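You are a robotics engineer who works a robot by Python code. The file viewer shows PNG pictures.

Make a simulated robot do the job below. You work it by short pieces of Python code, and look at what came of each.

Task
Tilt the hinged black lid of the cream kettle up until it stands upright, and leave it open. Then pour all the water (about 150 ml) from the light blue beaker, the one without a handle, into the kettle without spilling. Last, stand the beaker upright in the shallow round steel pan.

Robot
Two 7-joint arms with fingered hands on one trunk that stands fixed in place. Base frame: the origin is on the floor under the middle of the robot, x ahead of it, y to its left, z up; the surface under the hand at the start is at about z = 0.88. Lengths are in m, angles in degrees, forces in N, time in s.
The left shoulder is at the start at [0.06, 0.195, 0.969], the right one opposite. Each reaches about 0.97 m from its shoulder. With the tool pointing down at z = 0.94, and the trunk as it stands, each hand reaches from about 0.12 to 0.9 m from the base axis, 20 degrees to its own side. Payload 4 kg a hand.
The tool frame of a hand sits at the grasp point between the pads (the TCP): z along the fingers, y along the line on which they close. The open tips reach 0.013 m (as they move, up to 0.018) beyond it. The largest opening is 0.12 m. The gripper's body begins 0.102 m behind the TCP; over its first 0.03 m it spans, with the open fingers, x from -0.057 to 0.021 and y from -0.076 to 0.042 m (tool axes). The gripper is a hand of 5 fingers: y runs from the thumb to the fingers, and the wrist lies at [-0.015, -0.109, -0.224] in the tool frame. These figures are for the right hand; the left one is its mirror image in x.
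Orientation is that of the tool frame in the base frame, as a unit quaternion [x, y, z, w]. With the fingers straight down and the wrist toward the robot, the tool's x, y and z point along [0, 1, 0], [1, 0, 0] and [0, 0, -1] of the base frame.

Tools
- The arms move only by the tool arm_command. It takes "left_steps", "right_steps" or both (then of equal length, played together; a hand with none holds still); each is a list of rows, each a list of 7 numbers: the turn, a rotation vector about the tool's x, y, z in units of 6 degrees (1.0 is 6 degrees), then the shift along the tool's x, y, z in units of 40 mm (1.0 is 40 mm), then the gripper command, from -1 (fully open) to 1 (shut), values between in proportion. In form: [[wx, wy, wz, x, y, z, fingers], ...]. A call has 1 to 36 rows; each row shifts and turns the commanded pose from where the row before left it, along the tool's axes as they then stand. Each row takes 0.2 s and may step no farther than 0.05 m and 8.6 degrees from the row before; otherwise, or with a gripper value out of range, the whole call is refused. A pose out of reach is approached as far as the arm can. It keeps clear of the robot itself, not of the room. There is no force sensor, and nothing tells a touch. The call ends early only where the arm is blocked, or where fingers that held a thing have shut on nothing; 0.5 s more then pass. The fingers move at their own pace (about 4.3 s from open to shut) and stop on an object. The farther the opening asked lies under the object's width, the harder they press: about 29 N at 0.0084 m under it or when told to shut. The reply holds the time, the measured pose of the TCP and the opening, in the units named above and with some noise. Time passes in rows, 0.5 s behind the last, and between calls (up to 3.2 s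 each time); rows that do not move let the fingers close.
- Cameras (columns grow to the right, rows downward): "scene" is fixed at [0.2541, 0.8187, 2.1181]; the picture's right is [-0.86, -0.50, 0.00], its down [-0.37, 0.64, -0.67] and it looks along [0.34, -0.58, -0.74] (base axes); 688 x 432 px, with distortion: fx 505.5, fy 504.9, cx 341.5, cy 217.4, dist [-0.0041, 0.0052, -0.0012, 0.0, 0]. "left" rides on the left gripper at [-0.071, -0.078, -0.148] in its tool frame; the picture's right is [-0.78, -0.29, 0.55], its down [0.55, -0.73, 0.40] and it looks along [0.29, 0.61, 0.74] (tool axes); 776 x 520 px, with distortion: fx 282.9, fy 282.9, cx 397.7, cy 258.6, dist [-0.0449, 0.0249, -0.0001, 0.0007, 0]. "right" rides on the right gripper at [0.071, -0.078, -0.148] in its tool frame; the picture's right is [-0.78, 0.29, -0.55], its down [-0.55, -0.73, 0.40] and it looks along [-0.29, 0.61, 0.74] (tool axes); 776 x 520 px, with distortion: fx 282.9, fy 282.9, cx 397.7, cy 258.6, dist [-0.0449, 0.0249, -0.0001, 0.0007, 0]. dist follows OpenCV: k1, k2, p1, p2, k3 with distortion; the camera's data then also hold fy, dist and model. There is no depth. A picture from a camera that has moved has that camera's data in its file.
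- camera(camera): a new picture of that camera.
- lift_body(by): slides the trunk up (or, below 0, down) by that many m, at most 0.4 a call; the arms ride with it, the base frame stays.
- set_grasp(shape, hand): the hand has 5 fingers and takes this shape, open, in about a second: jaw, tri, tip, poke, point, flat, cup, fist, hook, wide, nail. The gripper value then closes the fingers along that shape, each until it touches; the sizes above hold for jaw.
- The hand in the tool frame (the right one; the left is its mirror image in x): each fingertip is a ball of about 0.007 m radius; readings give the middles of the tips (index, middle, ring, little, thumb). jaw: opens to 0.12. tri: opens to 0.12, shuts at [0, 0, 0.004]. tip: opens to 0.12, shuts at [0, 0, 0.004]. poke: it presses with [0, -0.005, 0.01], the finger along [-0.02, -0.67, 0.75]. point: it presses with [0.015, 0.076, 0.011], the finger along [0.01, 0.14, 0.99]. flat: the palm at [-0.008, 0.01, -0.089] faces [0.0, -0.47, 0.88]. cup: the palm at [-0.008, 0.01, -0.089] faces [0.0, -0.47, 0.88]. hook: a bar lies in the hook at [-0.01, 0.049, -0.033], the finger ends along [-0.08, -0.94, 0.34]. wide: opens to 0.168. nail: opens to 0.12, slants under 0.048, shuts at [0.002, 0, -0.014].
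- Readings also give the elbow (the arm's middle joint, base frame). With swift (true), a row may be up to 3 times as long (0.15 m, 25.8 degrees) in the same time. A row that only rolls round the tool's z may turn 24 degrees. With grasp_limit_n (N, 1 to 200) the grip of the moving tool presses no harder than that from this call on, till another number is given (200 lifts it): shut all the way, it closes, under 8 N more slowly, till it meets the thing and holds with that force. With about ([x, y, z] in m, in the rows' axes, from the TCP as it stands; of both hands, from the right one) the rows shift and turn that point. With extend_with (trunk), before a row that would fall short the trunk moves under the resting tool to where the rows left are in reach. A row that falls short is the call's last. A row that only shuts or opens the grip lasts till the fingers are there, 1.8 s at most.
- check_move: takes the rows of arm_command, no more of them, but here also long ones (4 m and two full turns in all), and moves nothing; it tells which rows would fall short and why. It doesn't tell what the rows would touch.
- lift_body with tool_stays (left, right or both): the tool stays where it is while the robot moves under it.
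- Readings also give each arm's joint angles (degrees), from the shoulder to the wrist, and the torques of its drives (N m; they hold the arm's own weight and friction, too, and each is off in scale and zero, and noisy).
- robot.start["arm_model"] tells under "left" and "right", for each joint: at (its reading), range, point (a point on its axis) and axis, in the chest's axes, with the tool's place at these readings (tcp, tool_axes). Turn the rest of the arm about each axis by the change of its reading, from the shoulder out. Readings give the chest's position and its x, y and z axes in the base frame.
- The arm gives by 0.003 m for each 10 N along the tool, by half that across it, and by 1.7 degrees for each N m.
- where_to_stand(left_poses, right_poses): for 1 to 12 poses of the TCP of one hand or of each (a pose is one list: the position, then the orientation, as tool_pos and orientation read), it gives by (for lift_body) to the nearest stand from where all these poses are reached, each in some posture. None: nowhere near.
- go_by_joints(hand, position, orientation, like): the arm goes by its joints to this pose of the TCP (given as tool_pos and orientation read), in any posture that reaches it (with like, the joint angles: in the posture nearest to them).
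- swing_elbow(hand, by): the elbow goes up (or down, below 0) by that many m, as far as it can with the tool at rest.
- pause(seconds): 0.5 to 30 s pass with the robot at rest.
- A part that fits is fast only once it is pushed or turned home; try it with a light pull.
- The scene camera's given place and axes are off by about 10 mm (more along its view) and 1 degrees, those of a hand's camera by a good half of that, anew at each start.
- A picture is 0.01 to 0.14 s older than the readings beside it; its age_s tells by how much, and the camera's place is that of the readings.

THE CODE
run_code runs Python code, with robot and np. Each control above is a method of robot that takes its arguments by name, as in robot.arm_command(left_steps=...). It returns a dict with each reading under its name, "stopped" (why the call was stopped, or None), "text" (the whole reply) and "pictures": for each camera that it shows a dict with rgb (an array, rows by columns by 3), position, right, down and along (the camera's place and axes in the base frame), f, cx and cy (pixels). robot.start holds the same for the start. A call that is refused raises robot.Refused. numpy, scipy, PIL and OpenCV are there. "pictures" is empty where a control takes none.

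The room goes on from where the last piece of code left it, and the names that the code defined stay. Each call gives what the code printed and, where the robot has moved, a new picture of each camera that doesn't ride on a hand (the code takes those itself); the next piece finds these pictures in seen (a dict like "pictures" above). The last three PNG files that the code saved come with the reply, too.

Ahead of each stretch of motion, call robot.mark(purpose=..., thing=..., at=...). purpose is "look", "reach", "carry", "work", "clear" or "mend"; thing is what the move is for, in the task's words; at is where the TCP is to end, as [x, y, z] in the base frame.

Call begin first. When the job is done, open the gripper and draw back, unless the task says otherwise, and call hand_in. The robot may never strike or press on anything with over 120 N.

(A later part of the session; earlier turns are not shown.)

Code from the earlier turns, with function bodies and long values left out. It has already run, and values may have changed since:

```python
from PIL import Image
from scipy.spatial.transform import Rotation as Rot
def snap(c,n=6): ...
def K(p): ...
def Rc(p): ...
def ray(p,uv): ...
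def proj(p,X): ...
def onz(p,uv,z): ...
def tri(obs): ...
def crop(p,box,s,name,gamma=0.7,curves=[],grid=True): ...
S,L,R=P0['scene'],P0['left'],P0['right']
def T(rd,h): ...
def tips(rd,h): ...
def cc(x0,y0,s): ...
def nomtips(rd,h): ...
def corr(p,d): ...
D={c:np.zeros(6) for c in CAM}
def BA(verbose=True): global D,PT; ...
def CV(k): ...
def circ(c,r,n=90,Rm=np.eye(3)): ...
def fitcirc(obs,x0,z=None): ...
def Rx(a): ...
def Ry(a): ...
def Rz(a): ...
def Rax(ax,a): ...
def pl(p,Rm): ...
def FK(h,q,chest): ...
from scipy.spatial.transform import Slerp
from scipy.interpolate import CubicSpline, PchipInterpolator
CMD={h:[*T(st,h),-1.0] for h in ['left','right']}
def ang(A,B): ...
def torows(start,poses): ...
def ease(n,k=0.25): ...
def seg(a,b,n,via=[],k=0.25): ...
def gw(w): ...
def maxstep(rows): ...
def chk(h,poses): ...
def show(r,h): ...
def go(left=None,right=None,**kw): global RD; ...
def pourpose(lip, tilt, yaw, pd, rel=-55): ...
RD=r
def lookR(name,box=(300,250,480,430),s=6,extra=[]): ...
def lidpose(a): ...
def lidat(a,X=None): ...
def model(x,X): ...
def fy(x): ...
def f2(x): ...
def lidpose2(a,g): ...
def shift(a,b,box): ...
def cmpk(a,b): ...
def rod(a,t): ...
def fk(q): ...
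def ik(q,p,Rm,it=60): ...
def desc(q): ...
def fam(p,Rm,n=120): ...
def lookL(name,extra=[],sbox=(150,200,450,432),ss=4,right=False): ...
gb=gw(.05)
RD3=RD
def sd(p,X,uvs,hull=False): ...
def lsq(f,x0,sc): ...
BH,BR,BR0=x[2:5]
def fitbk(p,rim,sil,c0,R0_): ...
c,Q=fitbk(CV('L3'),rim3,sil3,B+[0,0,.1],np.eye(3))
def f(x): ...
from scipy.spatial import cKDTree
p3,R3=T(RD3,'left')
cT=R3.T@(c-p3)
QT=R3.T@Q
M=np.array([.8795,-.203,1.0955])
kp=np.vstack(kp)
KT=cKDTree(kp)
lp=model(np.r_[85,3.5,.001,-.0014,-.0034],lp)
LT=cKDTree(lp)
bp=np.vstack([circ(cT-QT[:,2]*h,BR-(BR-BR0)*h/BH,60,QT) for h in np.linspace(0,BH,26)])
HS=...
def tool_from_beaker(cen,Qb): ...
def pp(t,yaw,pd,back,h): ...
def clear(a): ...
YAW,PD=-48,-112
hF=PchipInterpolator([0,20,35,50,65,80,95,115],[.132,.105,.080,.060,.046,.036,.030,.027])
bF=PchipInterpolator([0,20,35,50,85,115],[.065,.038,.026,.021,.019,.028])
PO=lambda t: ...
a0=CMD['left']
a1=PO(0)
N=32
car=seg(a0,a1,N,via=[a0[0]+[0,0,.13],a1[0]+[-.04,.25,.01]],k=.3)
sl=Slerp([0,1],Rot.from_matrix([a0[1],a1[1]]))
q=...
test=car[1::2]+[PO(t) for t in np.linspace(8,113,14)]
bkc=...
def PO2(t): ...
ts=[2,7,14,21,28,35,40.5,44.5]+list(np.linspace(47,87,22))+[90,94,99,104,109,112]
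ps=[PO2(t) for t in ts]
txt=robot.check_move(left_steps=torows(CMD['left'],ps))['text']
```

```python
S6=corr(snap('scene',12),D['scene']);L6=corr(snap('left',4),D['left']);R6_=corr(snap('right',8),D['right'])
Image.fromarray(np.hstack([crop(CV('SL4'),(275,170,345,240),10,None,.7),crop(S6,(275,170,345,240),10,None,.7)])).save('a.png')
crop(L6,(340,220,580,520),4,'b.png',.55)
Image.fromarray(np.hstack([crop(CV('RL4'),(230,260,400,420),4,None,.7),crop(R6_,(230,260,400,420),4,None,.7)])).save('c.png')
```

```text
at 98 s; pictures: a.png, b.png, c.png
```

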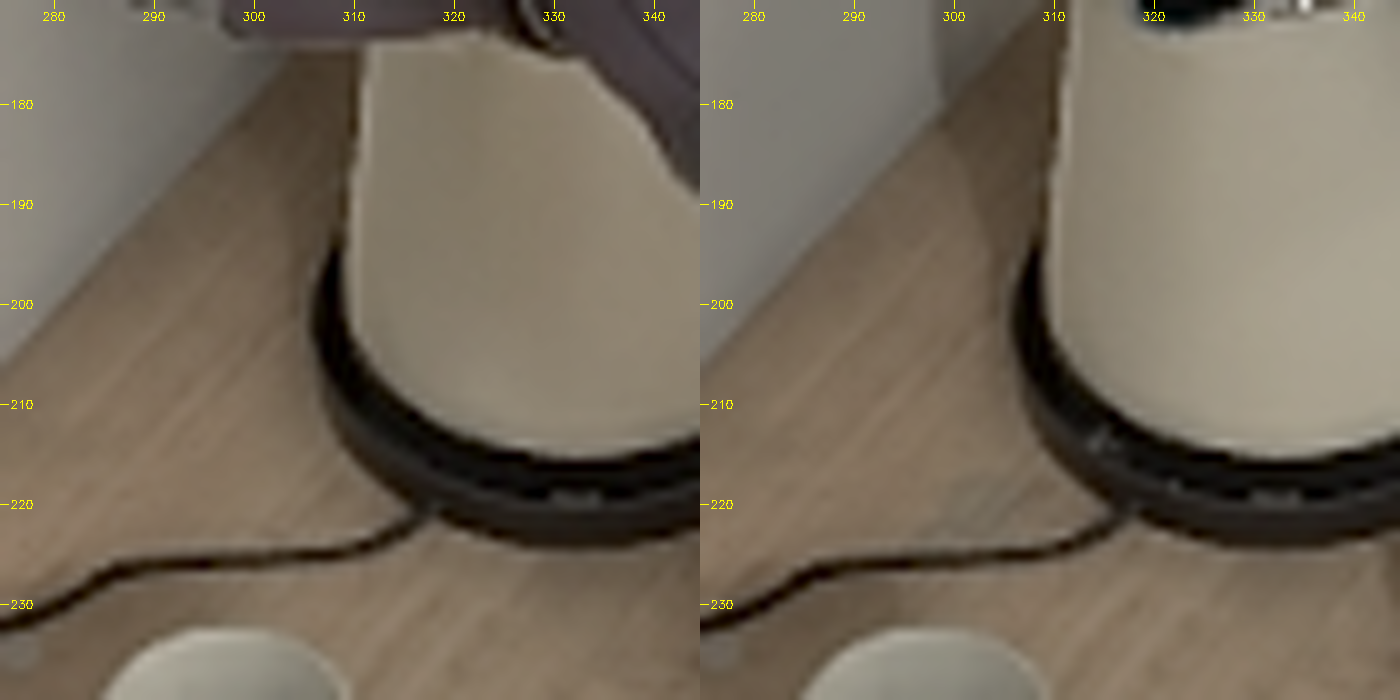

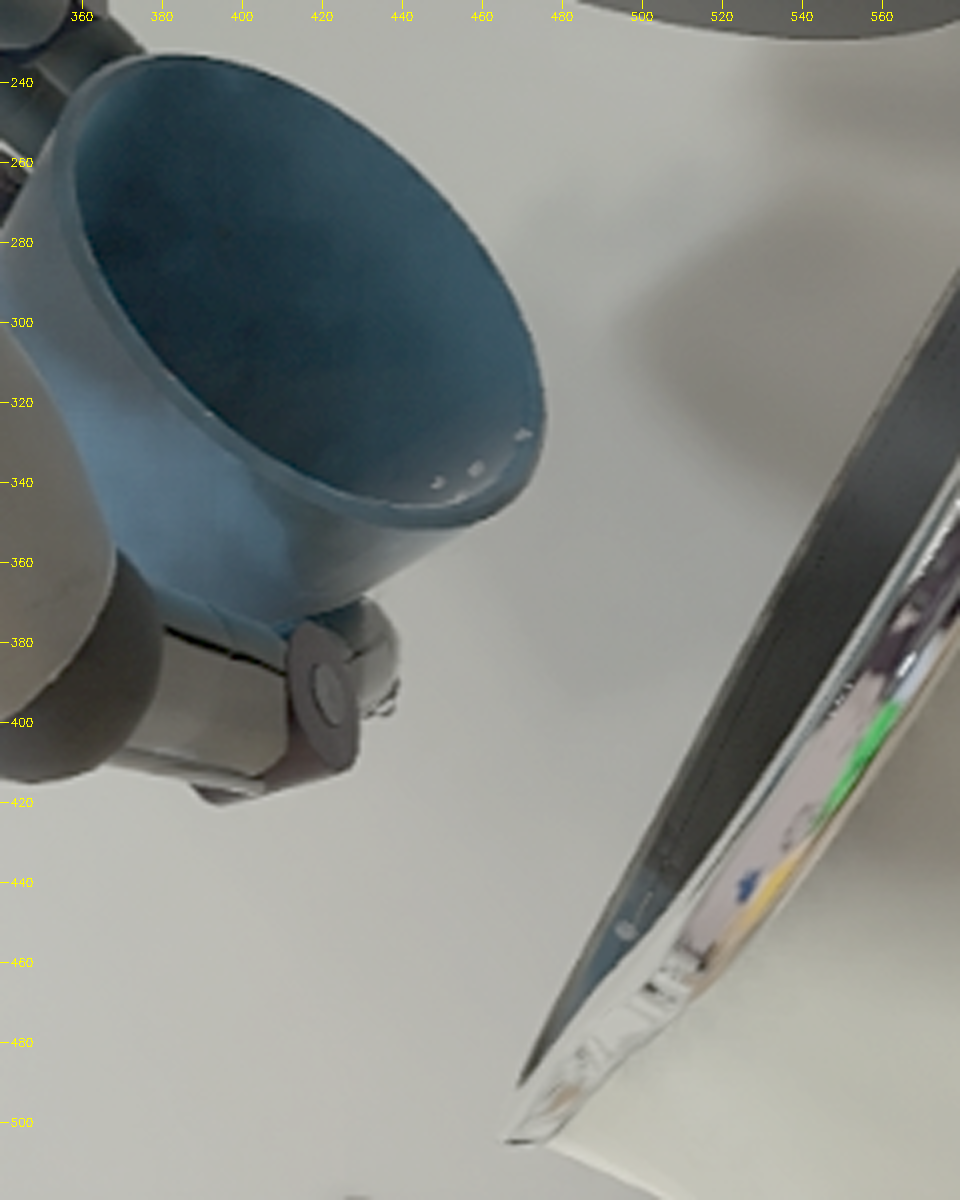

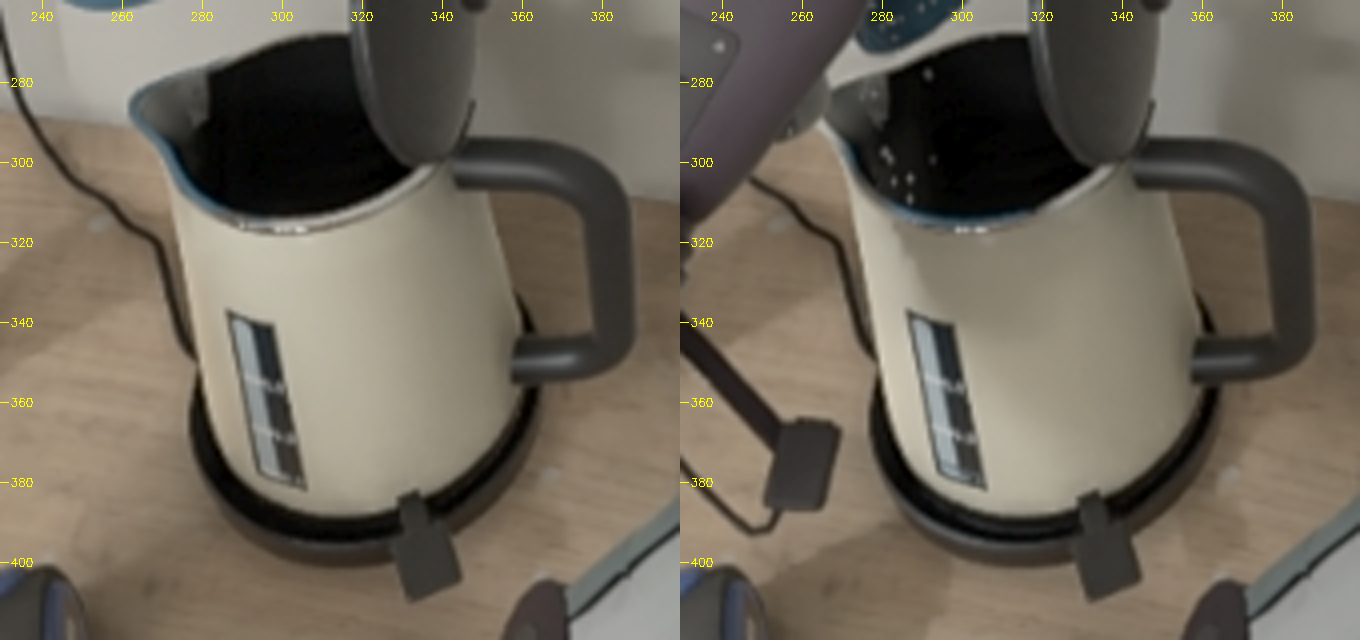

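```python
PAN=np.array([.6103,.3494])
aP=[*tool_from_beaker(np.r_[PAN+[-.002,0],.9830],Rz(-15)),gb]
back=[PO2(t) for t in [110,106,100,92.5,85,77.5,70,62.5,55,47.5]]
# from here on the beaker keeps righting while it leaves for the pan
N=26;a0=back[-1];c0=a0[0]+a0[1]@cT;cE=aP[0]+aP[1]@cT+[0,0,.02]
Cb=[c0,c0+[.015,.09,.10],cE+[.02,-.03,.20],cE]
tt=(np.arange(N*20)+.5)/(N*20);v=np.minimum(np.minimum(1,.45+tt*2.2),(1-tt)/.3);ss=(np.cumsum(v)/v.sum())[19::20]
tl_=[40,32.5,25,18,12,7,3,1]+[0]*N
for i,s in enumerate(ss):
    cc_=list(Cb)
    while len(cc_)>1: cc_=[cc_[j]*(1-s)+cc_[j+1]*s for j in range(len(cc_)-1)]
    Qb=Rax(np.cross([0,0,1],Rz(PD)@[1,0,0]),tl_[i])@Rz(YAW+(-15-YAW)*s)
    back.append([*tool_from_beaker(cc_[0],Qb),gb])
q=np.array(RD['left_joint angles'])
for i,a in enumerate(back+[aP]):
    q,ok=ik(q,a[0],a[1])
    if i%2==0: print(a[0].round(3),clear(a),ok,desc(q))
chk('left',back);print(maxstep(torows(CMD['left'],back)),np.min([clear(a) for a in back],0))
```

```text
[ 0.907 -0.163  1.166] [0.039 0.024 0.033 0.031] True [-35  80  -9  39  28 -44 -66] elb [0.35 0.02 1.25] fore [ 0.64 -0.18  1.17] wr [ 0.66 -0.13  1.14] marg 37
[ 0.908 -0.16   1.163] [0.038 0.021 0.039 0.042] True [-33  79  -6  39  31 -43 -63] elb [0.36 0.03 1.25] fore [ 0.64 -0.18  1.19] wr [ 0.66 -0.13  1.15] marg 37
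[ 0.91  -0.154  1.158] [0.033 0.019 0.048 0.063] True [-31  77  -1  38  37 -41 -58] elb [0.36 0.04 1.26] fore [ 0.65 -0.16  1.21] wr [ 0.66 -0.13  1.16] marg 36
[ 0.913 -0.148  1.156] [0.028 0.019 0.054 0.07 ] True [-29  75   4  38  43 -39 -54] elb [0.37 0.05 1.27] fore [ 0.66 -0.15  1.23] wr [ 0.67 -0.12  1.17] marg 36
[ 0.914 -0.144  1.156] [0.024 0.024 0.057 0.078] True [-26  74   9  37  50 -36 -51] elb [0.37 0.07 1.27] fore [ 0.67 -0.12  1.25] wr [ 0.67 -0.11  1.19] marg 35
[ 0.914 -0.139  1.162] [0.021 0.036 0.062 0.08 ] True [-23  72  14  37  56 -34 -47] elb [0.38 0.09 1.28] fore [ 0.68 -0.1   1.27] wr [ 0.67 -0.09  1.21] marg 35
[ 0.908 -0.125  1.173] [0.019 0.053 0.078 0.087] True [-19  68  18  41  62 -34 -40] elb [0.38 0.11 1.3 ] fore [ 0.68 -0.07  1.29] wr [ 0.67 -0.08  1.23] marg 39
[ 0.894 -0.097  1.185] [0.028 0.072 0.113 0.111] True [-15  61  21  50  65 -35 -30] elb [0.37 0.15 1.32] fore [ 0.67 -0.04  1.31] wr [ 0.66 -0.04  1.24] marg 48
[ 0.869 -0.049  1.192] [0.063 0.097 0.166 0.156] True [-11  53  22  63  65 -36 -19] elb [0.35 0.19 1.36] fore [0.65 0.   1.32] wr [ 0.63 -0.    1.26] marg 61
[0.835 0.012 1.191] [0.123 0.14  0.229 0.218] True [ -6  43  21  77  61 -38  -8] elb [0.32 0.23 1.39] fore [0.62 0.04 1.32] wr [0.6  0.05 1.26] marg 70
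[0.796 0.078 1.18 ] [0.196 0.199 0.298 0.288] True [ -2  35  20  91  55 -40   3] elb [0.29 0.27 1.42] fore [0.58 0.09 1.31] wr [0.56 0.1  1.25] marg 56
[0.755 0.145 1.16 ] [0.271 0.266 0.37  0.361] True [  3  29  20 104  47 -42  14] elb [0.26 0.29 1.43] fore [0.54 0.13 1.28] wr [0.51 0.16 1.23] marg 43
[0.714 0.208 1.131] [0.343 0.334 0.441 0.432] True [  9  24  19 114  39 -46  24] elb [0.24 0.31 1.44] fore [0.5  0.17 1.25] wr [0.47 0.21 1.2 ] marg 33
[0.677 0.264 1.094] [0.406 0.397 0.505 0.498] True [ 15  23  18 123  30 -51  33] elb [0.23 0.33 1.44] fore [0.46 0.21 1.2 ] wr [0.44 0.25 1.16] marg 24
[0.648 0.307 1.051] [0.456 0.45  0.559 0.553] True [ 20  26  16 128  23 -57  40] elb [0.24 0.35 1.42] fore [0.44 0.23 1.15] wr [0.41 0.28 1.12] marg 19
[0.632 0.331 1.012] [0.487 0.479 0.591 0.588] True [ 23  30  14 129  18 -63  44] elb [0.26 0.36 1.4 ] fore [0.42 0.24 1.11] wr [0.39 0.29 1.08] marg 18
[0.625 0.342 0.983] [0.501 0.488 0.608 0.605] True [ 24  34  13 129  16 -67  46] elb [0.27 0.37 1.38] fore [0.42 0.25 1.08] wr [0.39 0.3  1.05] marg 18
[0.623 0.345 0.969] [0.503 0.49  0.615 0.613] True [ 25  37  13 129  16 -70  46] elb [0.28 0.37 1.37] fore [0.42 0.25 1.07] wr [0.39 0.29 1.03] marg 18
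[0.622 0.345 0.947] [0.502 0.49  0.62  0.619] True [ 25  41  12 127  14 -72  47] elb [0.3  0.37 1.35] fore [0.42 0.25 1.04] wr [0.39 0.29 1.01] marg 20
36 (np.float64(0.0406), np.float64(7.58)) every row is in reach
left fingertips at the last pose, as now bent (base frame): [[0.639, 0.382, 0.97], [0.634, 0.385, 0.954], [0.624, 0.388, 0.94], [0.604, 0.389, 0.932], [0.617, 0.308, 0.964]]
(np.float64(0.0406), np.float64(7.58)) [0.019 0.018 0.033 0.031]
at 100 s; pictures: scene
```

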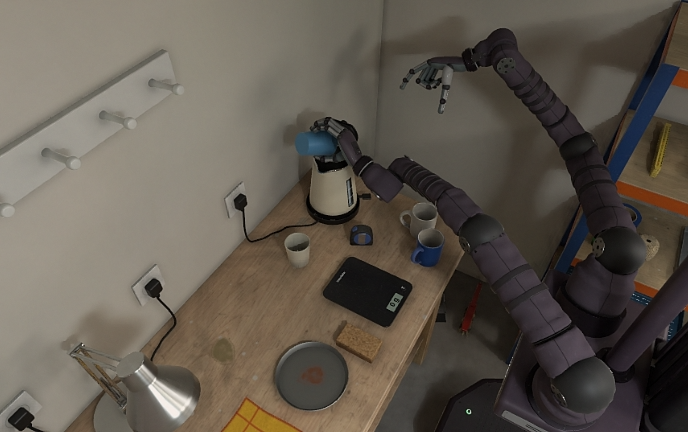

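```python
robot.mark(purpose='carry',thing='light blue beaker to the shallow round steel pan',at=aP[0].tolist())
go(left=back)
lookL('L7',bkc()[:2]+[circ(np.r_[PAN,.8959],.0939)],sbox=(240,290,400,432),ss=7,right=(0,170,400,520))
```

```text
left pos [0.6227 0.3466 0.9646] err [ 0.0003  0.0011 -0.0021] 0.08 w 0.0633 q [26.3, 37.1, 14.3, 128.8, 15.1, -70.0, 45.9] elb [0.2828, 0.3769, 1.3665] tq [-6.61, -17.12, 4.52, -2.94, -0.76, -1.26, -0.02] chest [0.0029, -0.0008, 1.1582] t 108.5
[ 26  37  14 129  15 -70  46] elb [0.28 0.38 1.37] fore [0.42 0.25 1.07] wr [0.39 0.3  1.03] marg 18
at 113 s; pictures: scene, a.png, b.png, c.png
```

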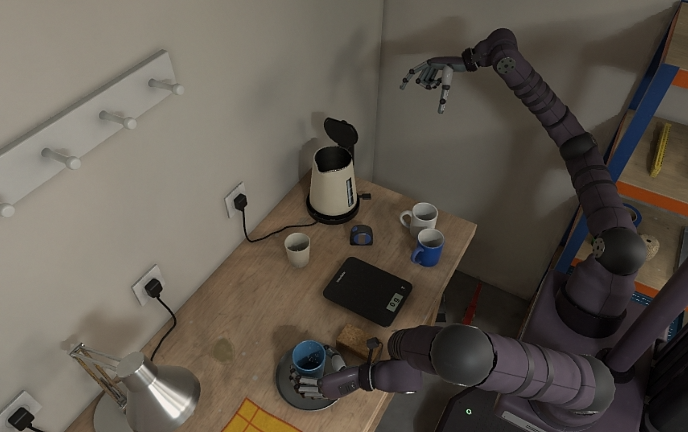

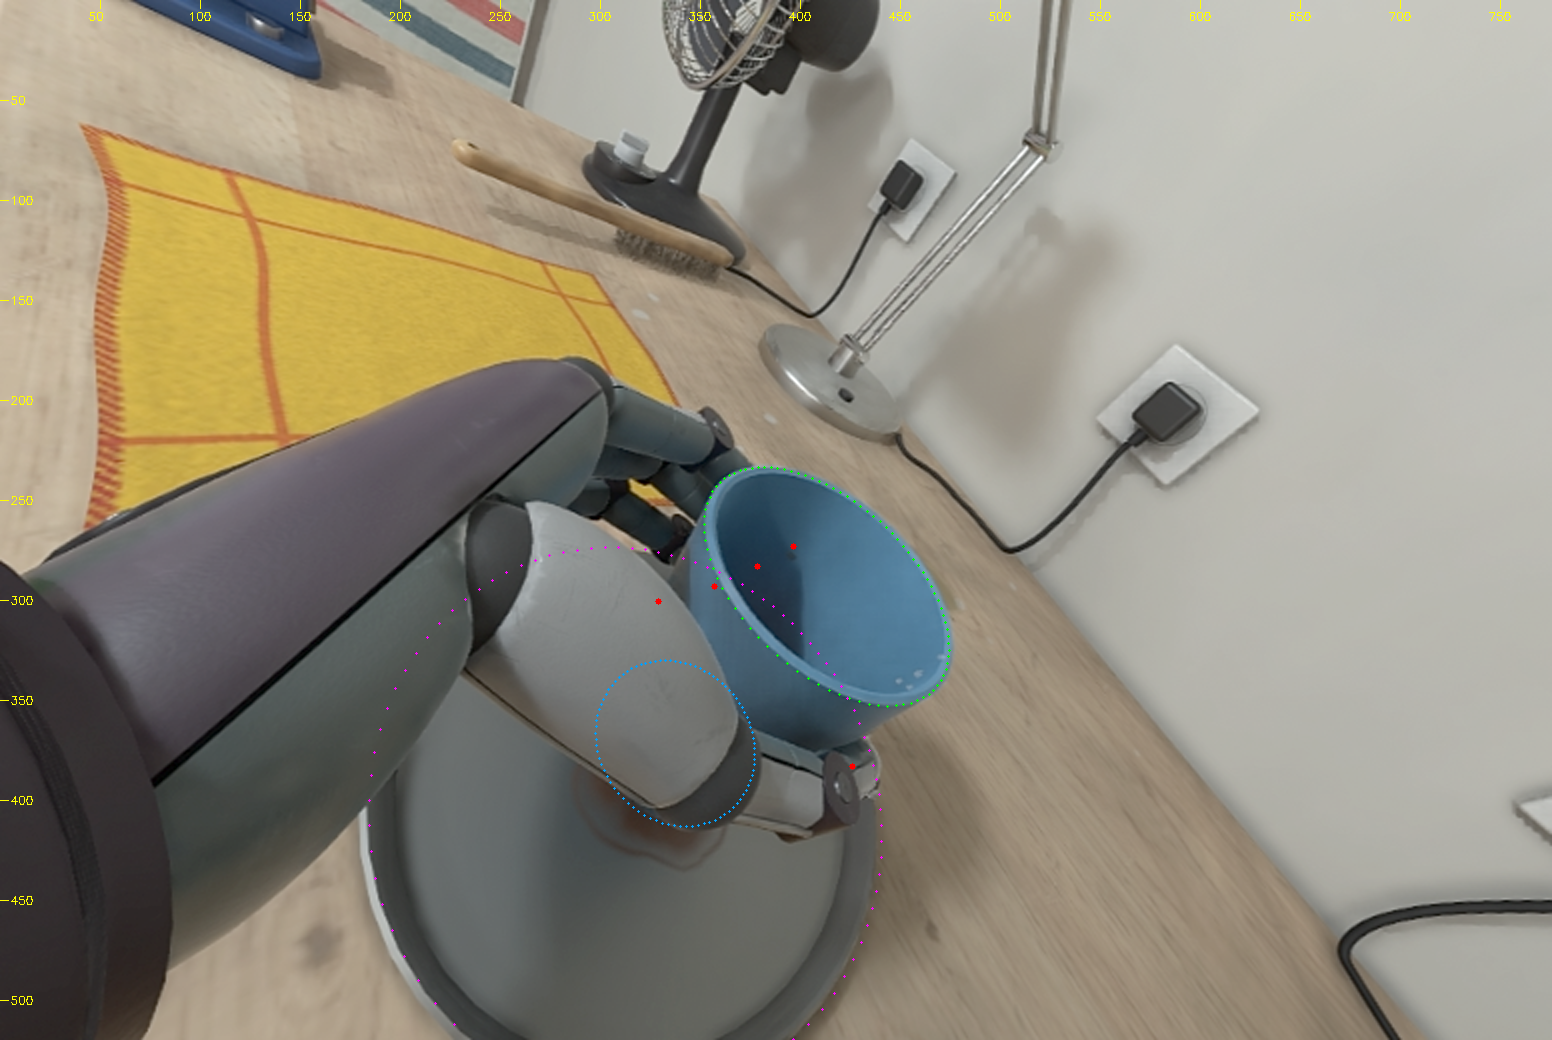

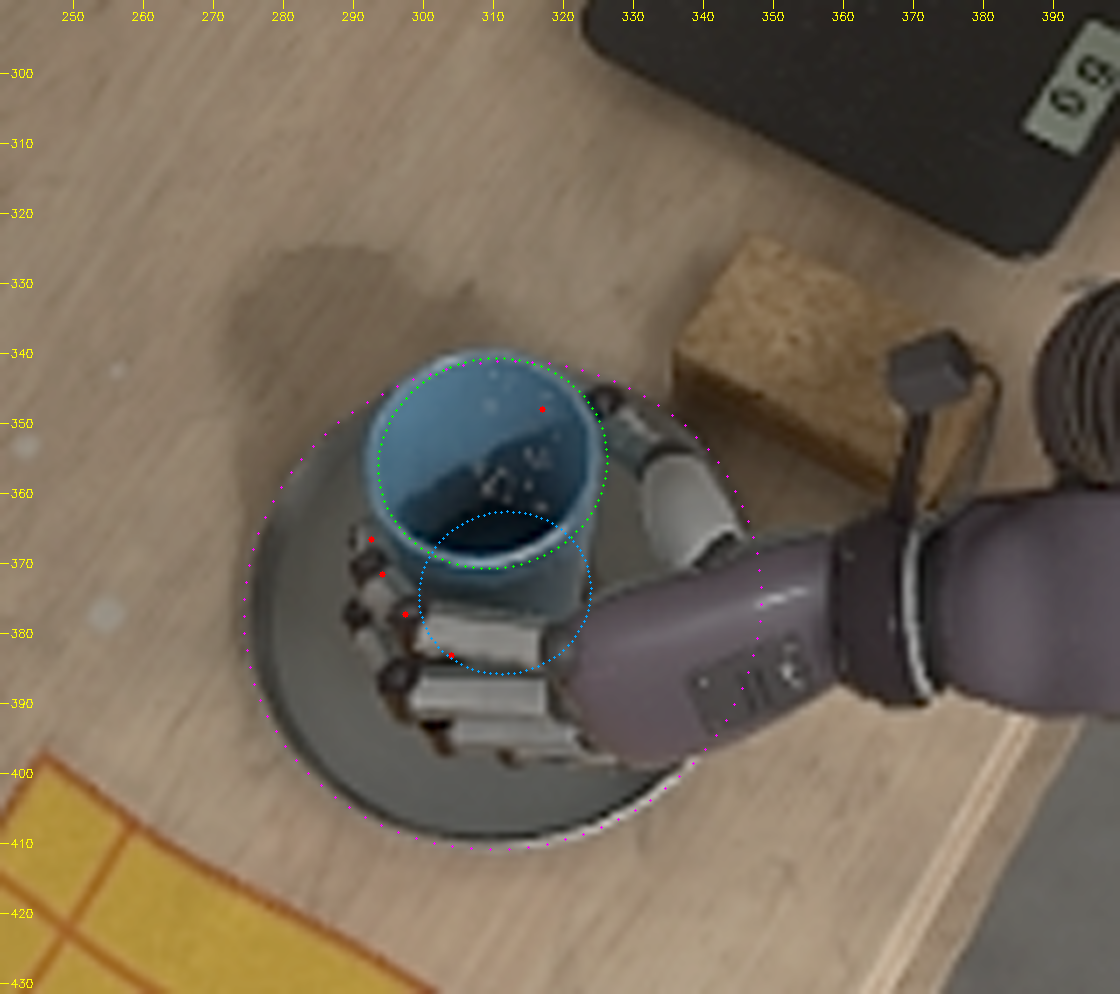

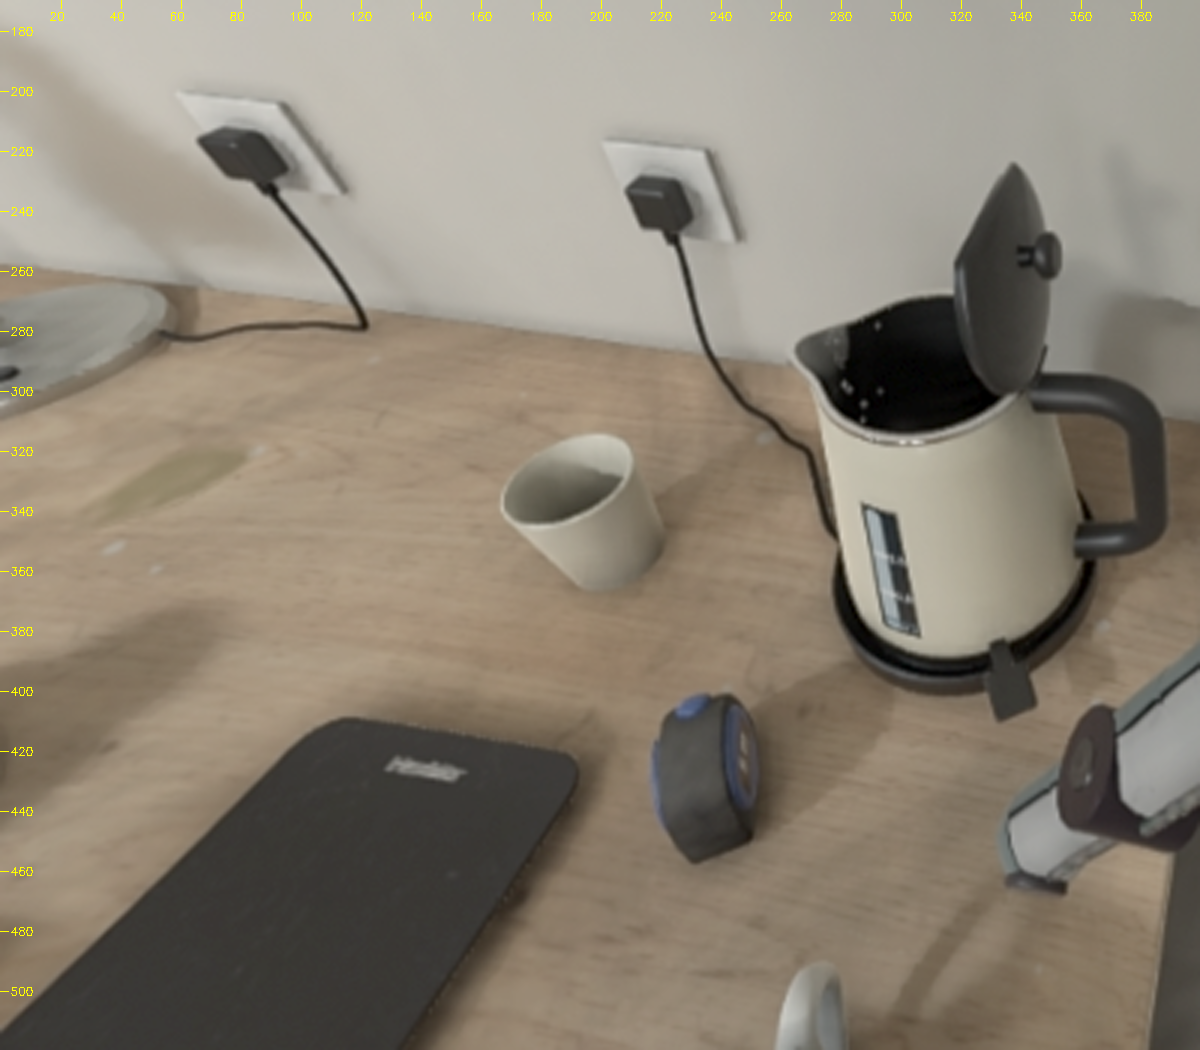

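```python
go(left=seg(CMD['left'],[aP[0]+[0,0,.0005],aP[1],gb],6,k=.45))
lookL('L8',bkc()[:2],sbox=(240,290,400,432),ss=7)
print(shift(CV('L7'),CV('L8'),(350,240,440,350)))
```

```text
left pos [0.6222 0.3467 0.9496] err [-0.0002  0.0012  0.0024] 0.19 w 0.0636 q [26.7, 40.1, 13.8, 127.9, 13.5, -71.9, 46.4] elb [0.2905, 0.3773, 1.3509] tq [-4.83, -15.32, 3.29, -1.92, -0.34, -0.59, -0.13] chest [0.0026, -0.0011, 1.1584] t 116.0
[ 27  40  14 128  14 -72  46] elb [0.29 0.38 1.35] fore [0.42 0.25 1.05] wr [0.39 0.3  1.02] marg 19
[ 2.06 -1.91]
at 118 s; pictures: scene, a.png, b.png
```

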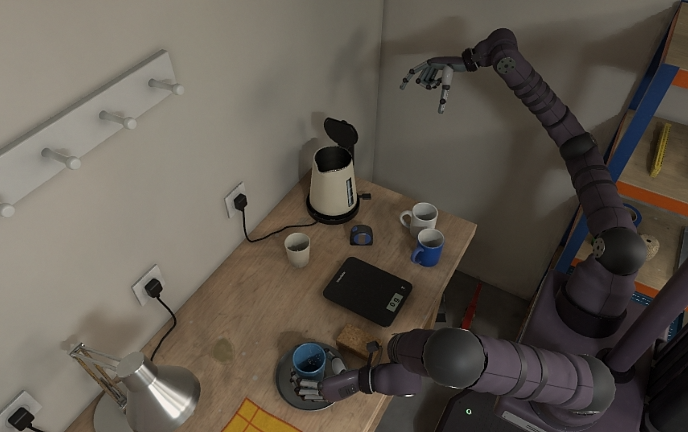

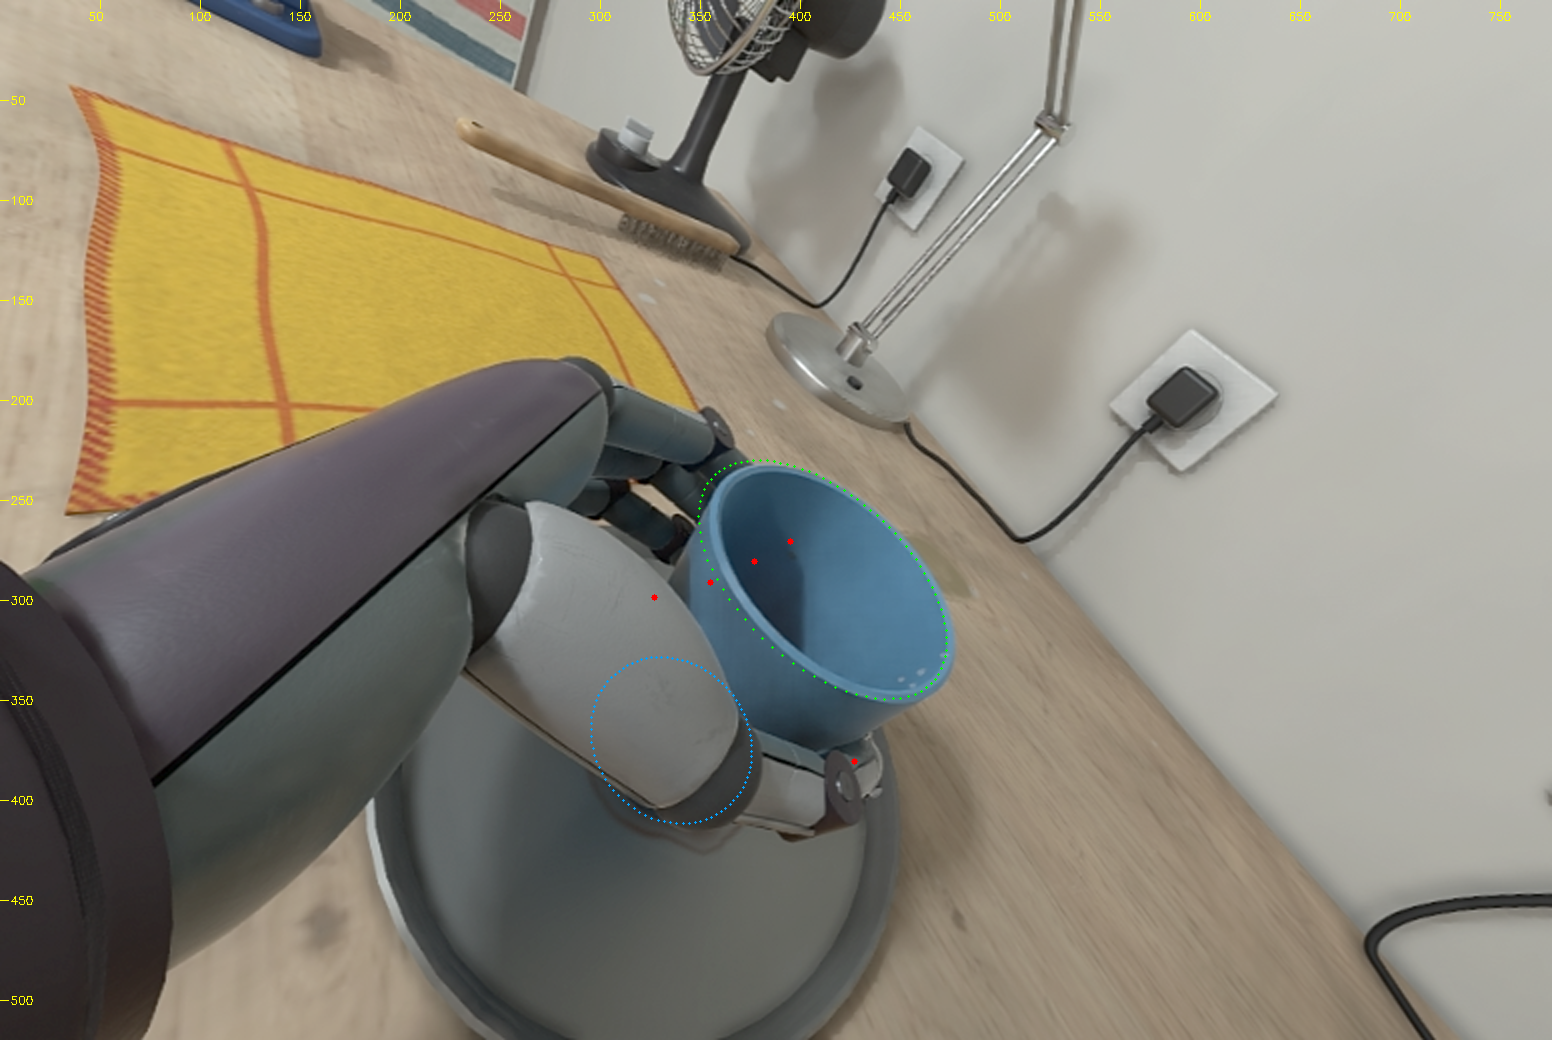

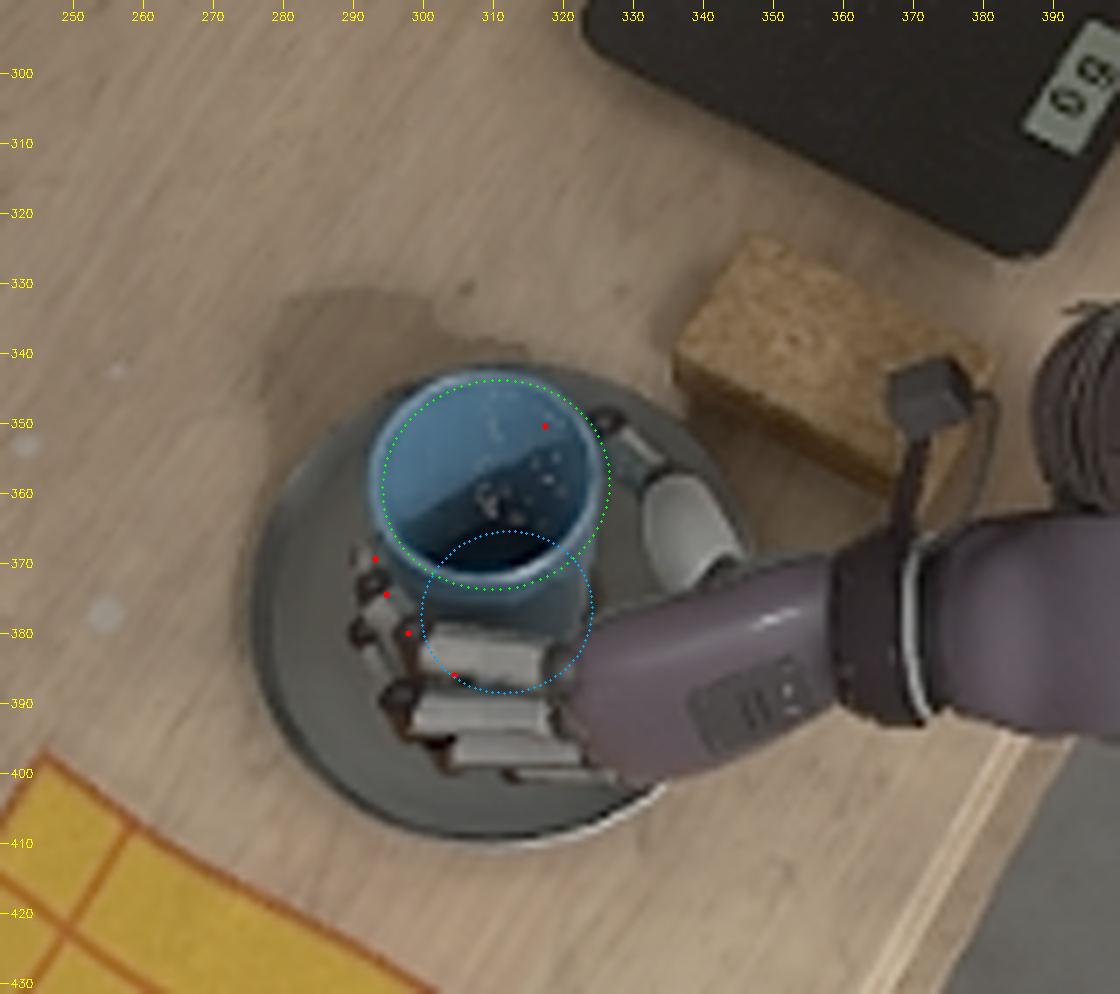

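```python
p,Rm,_=CMD['left'];end=p-Rm[:,2]*.075+[0,.015,.14]
ps=[[p,Rm,-1]]+seg([p,Rm,-1],[end,Rm,-1],12,via=[p-Rm[:,2]*.055+[0,0,.04]],k=.35)
txt=robot.check_move(left_steps=torows(CMD['left'],ps))['text'];print(txt)
if txt.startswith('every row'):
    robot.mark(purpose='clear',thing='light blue beaker',at=end.tolist())
    go(left=ps)
    lookL('L9',[circ(np.r_[PAN,.8855+BH],BR)],sbox=(180,100,490,432),ss=4,right=(190,170,400,420))
    print('lid/kettle since opening',shift(CV('SR10'),CV('SL9'),(319,112,360,148)),shift(CV('SR10'),CV('SL9'),(310,155,345,178)))
    for n,b in dict(cup=(280,228,314,270),scale=(318,252,415,330),sponge=(332,320,385,365),tape=(345,220,377,249),mug=(408,240,440,270)).items(): print(n,shift(S,CV('SL9'),b))
```

```text
every row is in reach
left fingertips at the last pose, as now bent (base frame): [[0.572, 0.415, 1.118], [0.567, 0.418, 1.103], [0.556, 0.421, 1.089], [0.536, 0.422, 1.079], [0.549, 0.341, 1.113]]
left pos [0.5566 0.3789 1.1149] err [0.0018 0.0007 0.0004] 0.08 w 0.1179 q [25.9, 4.3, 14.0, 140.5, 21.6, -49.1, 44.6] elb [0.1192, 0.3332, 1.4794] tq [-3.65, -11.99, 3.3, -5.2, -0.92, -1.05, -0.08] chest [0.0021, -0.0008, 1.157] t 123.9
[ 26   4  14 140  22 -49  45] elb [0.12 0.33 1.48] fore [0.35 0.28 1.21] wr [0.32 0.33 1.18] marg 6
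lid/kettle since opening [-0.07  0.06] [-0.01  0.04]
cup [ 0.03 -0.04]
scale [-0.02  0.06]
sponge [-0.29 -0.51]
tape [0.08 0.18]
mug [0.19 0.35]
at 128 s; pictures: scene, a.png, b.png, c.png
```

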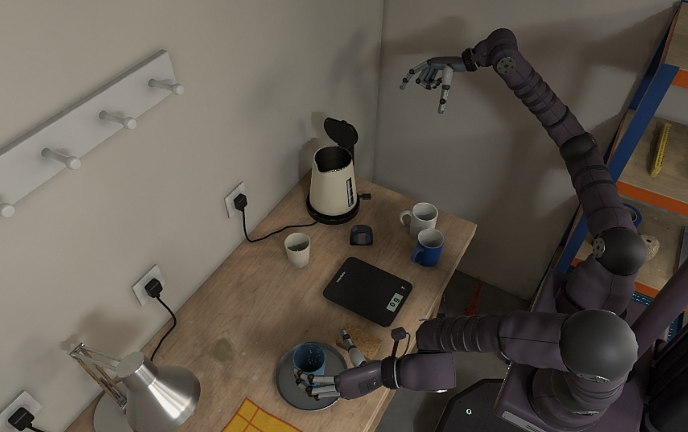

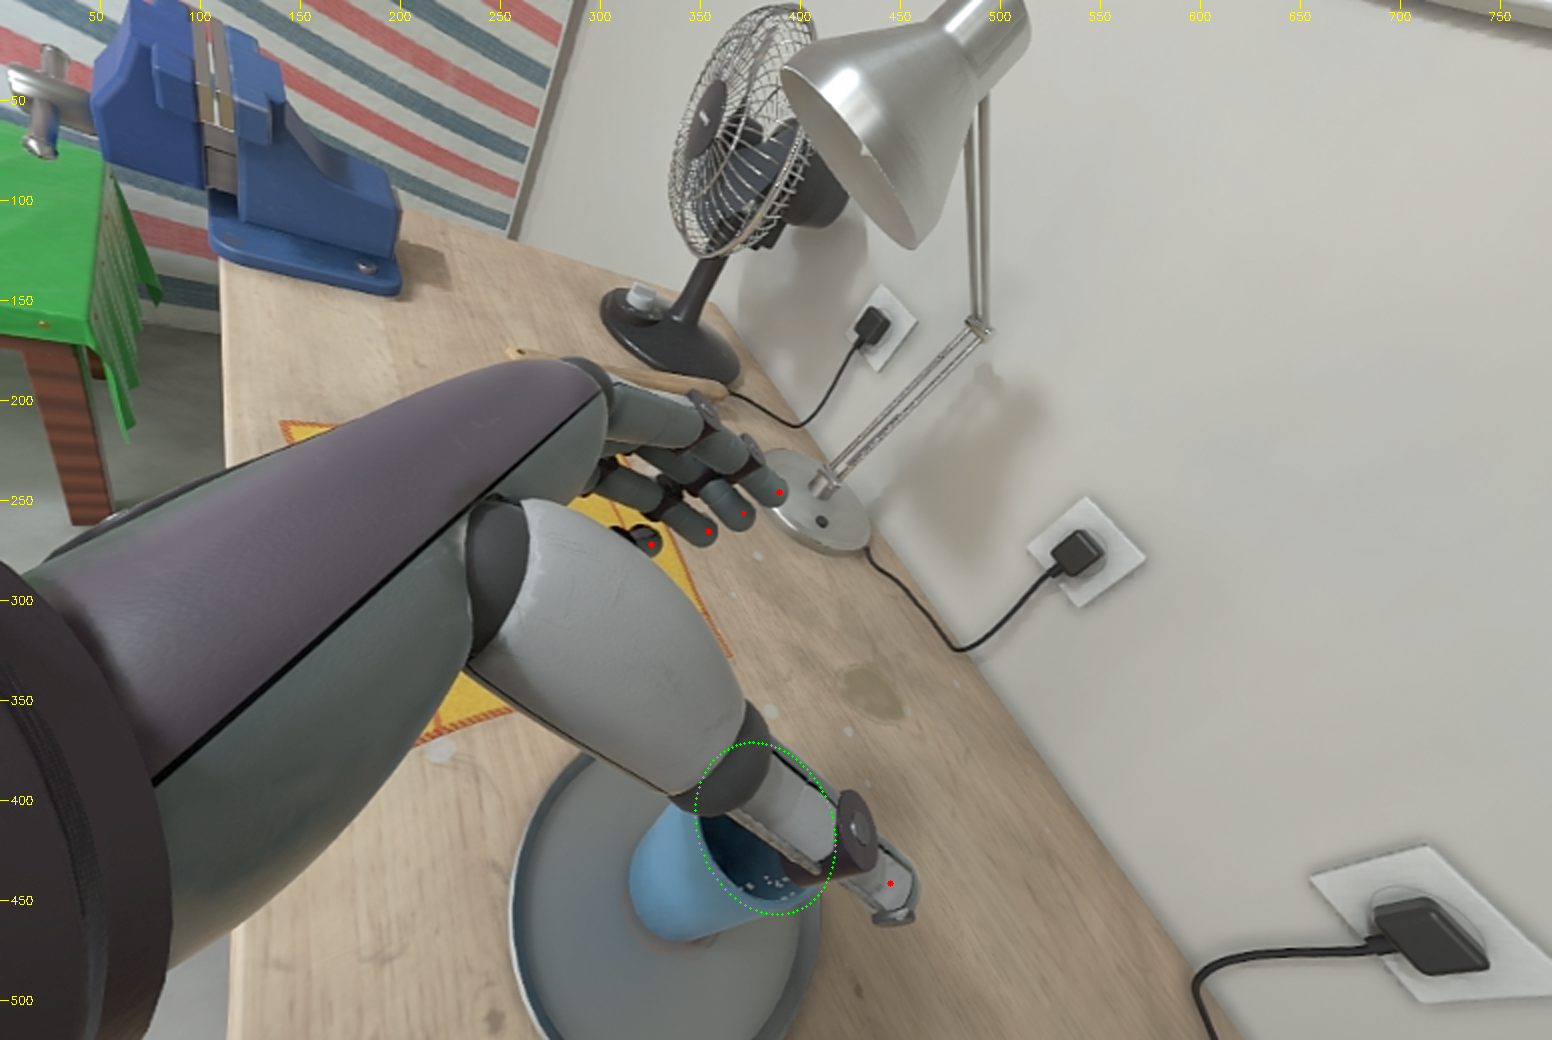

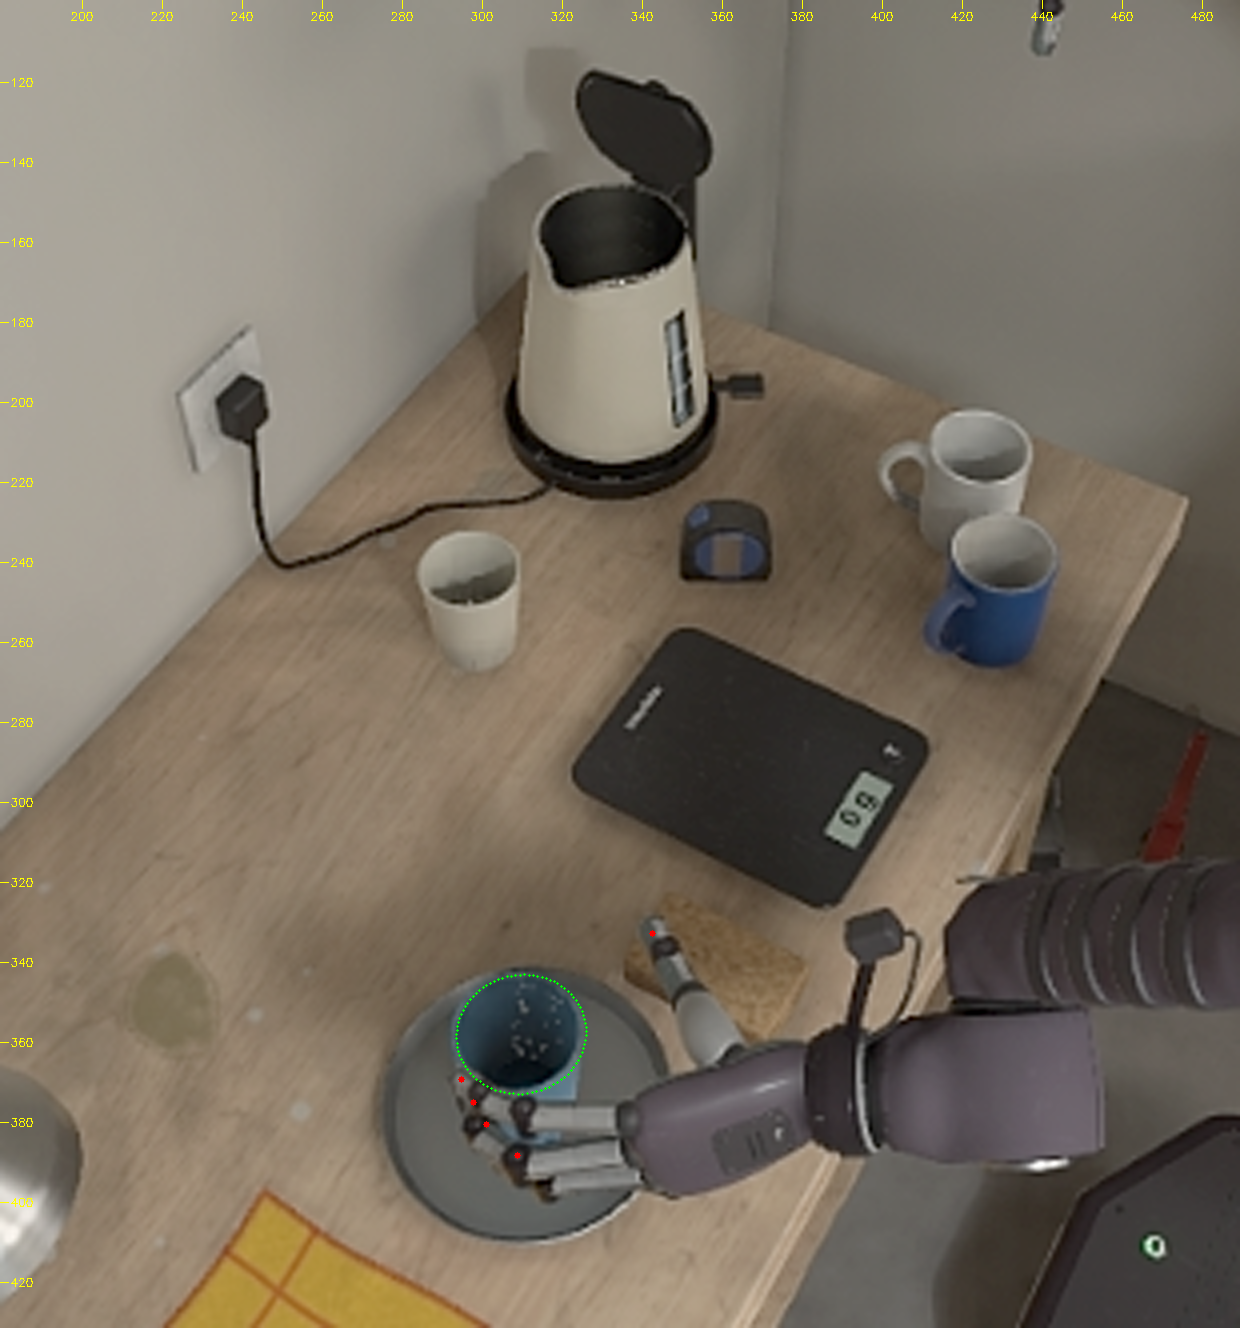

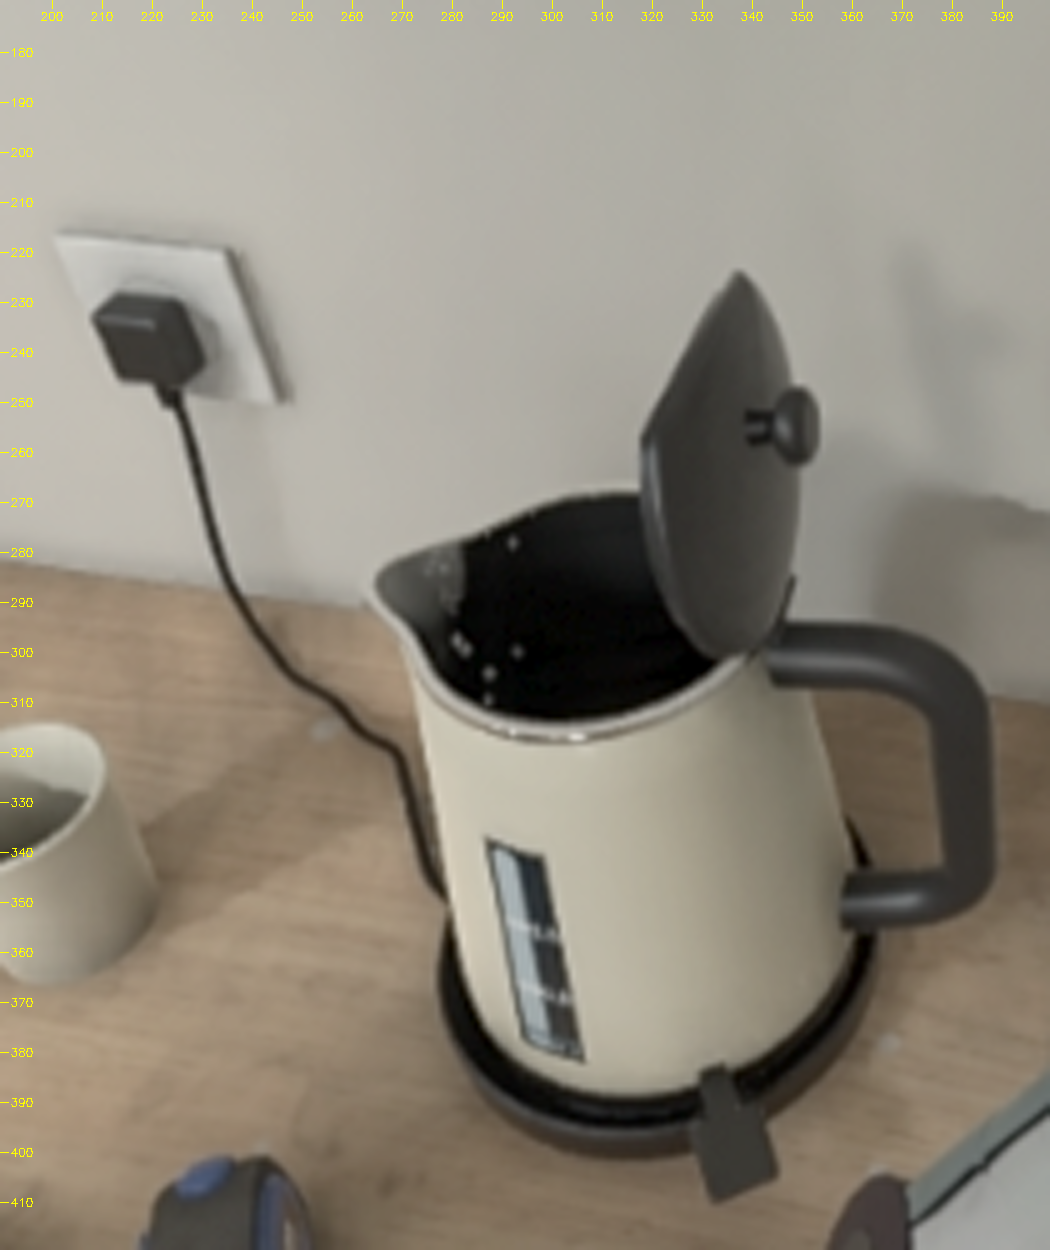

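Request:
hand_in()

```text
Handed in.
```

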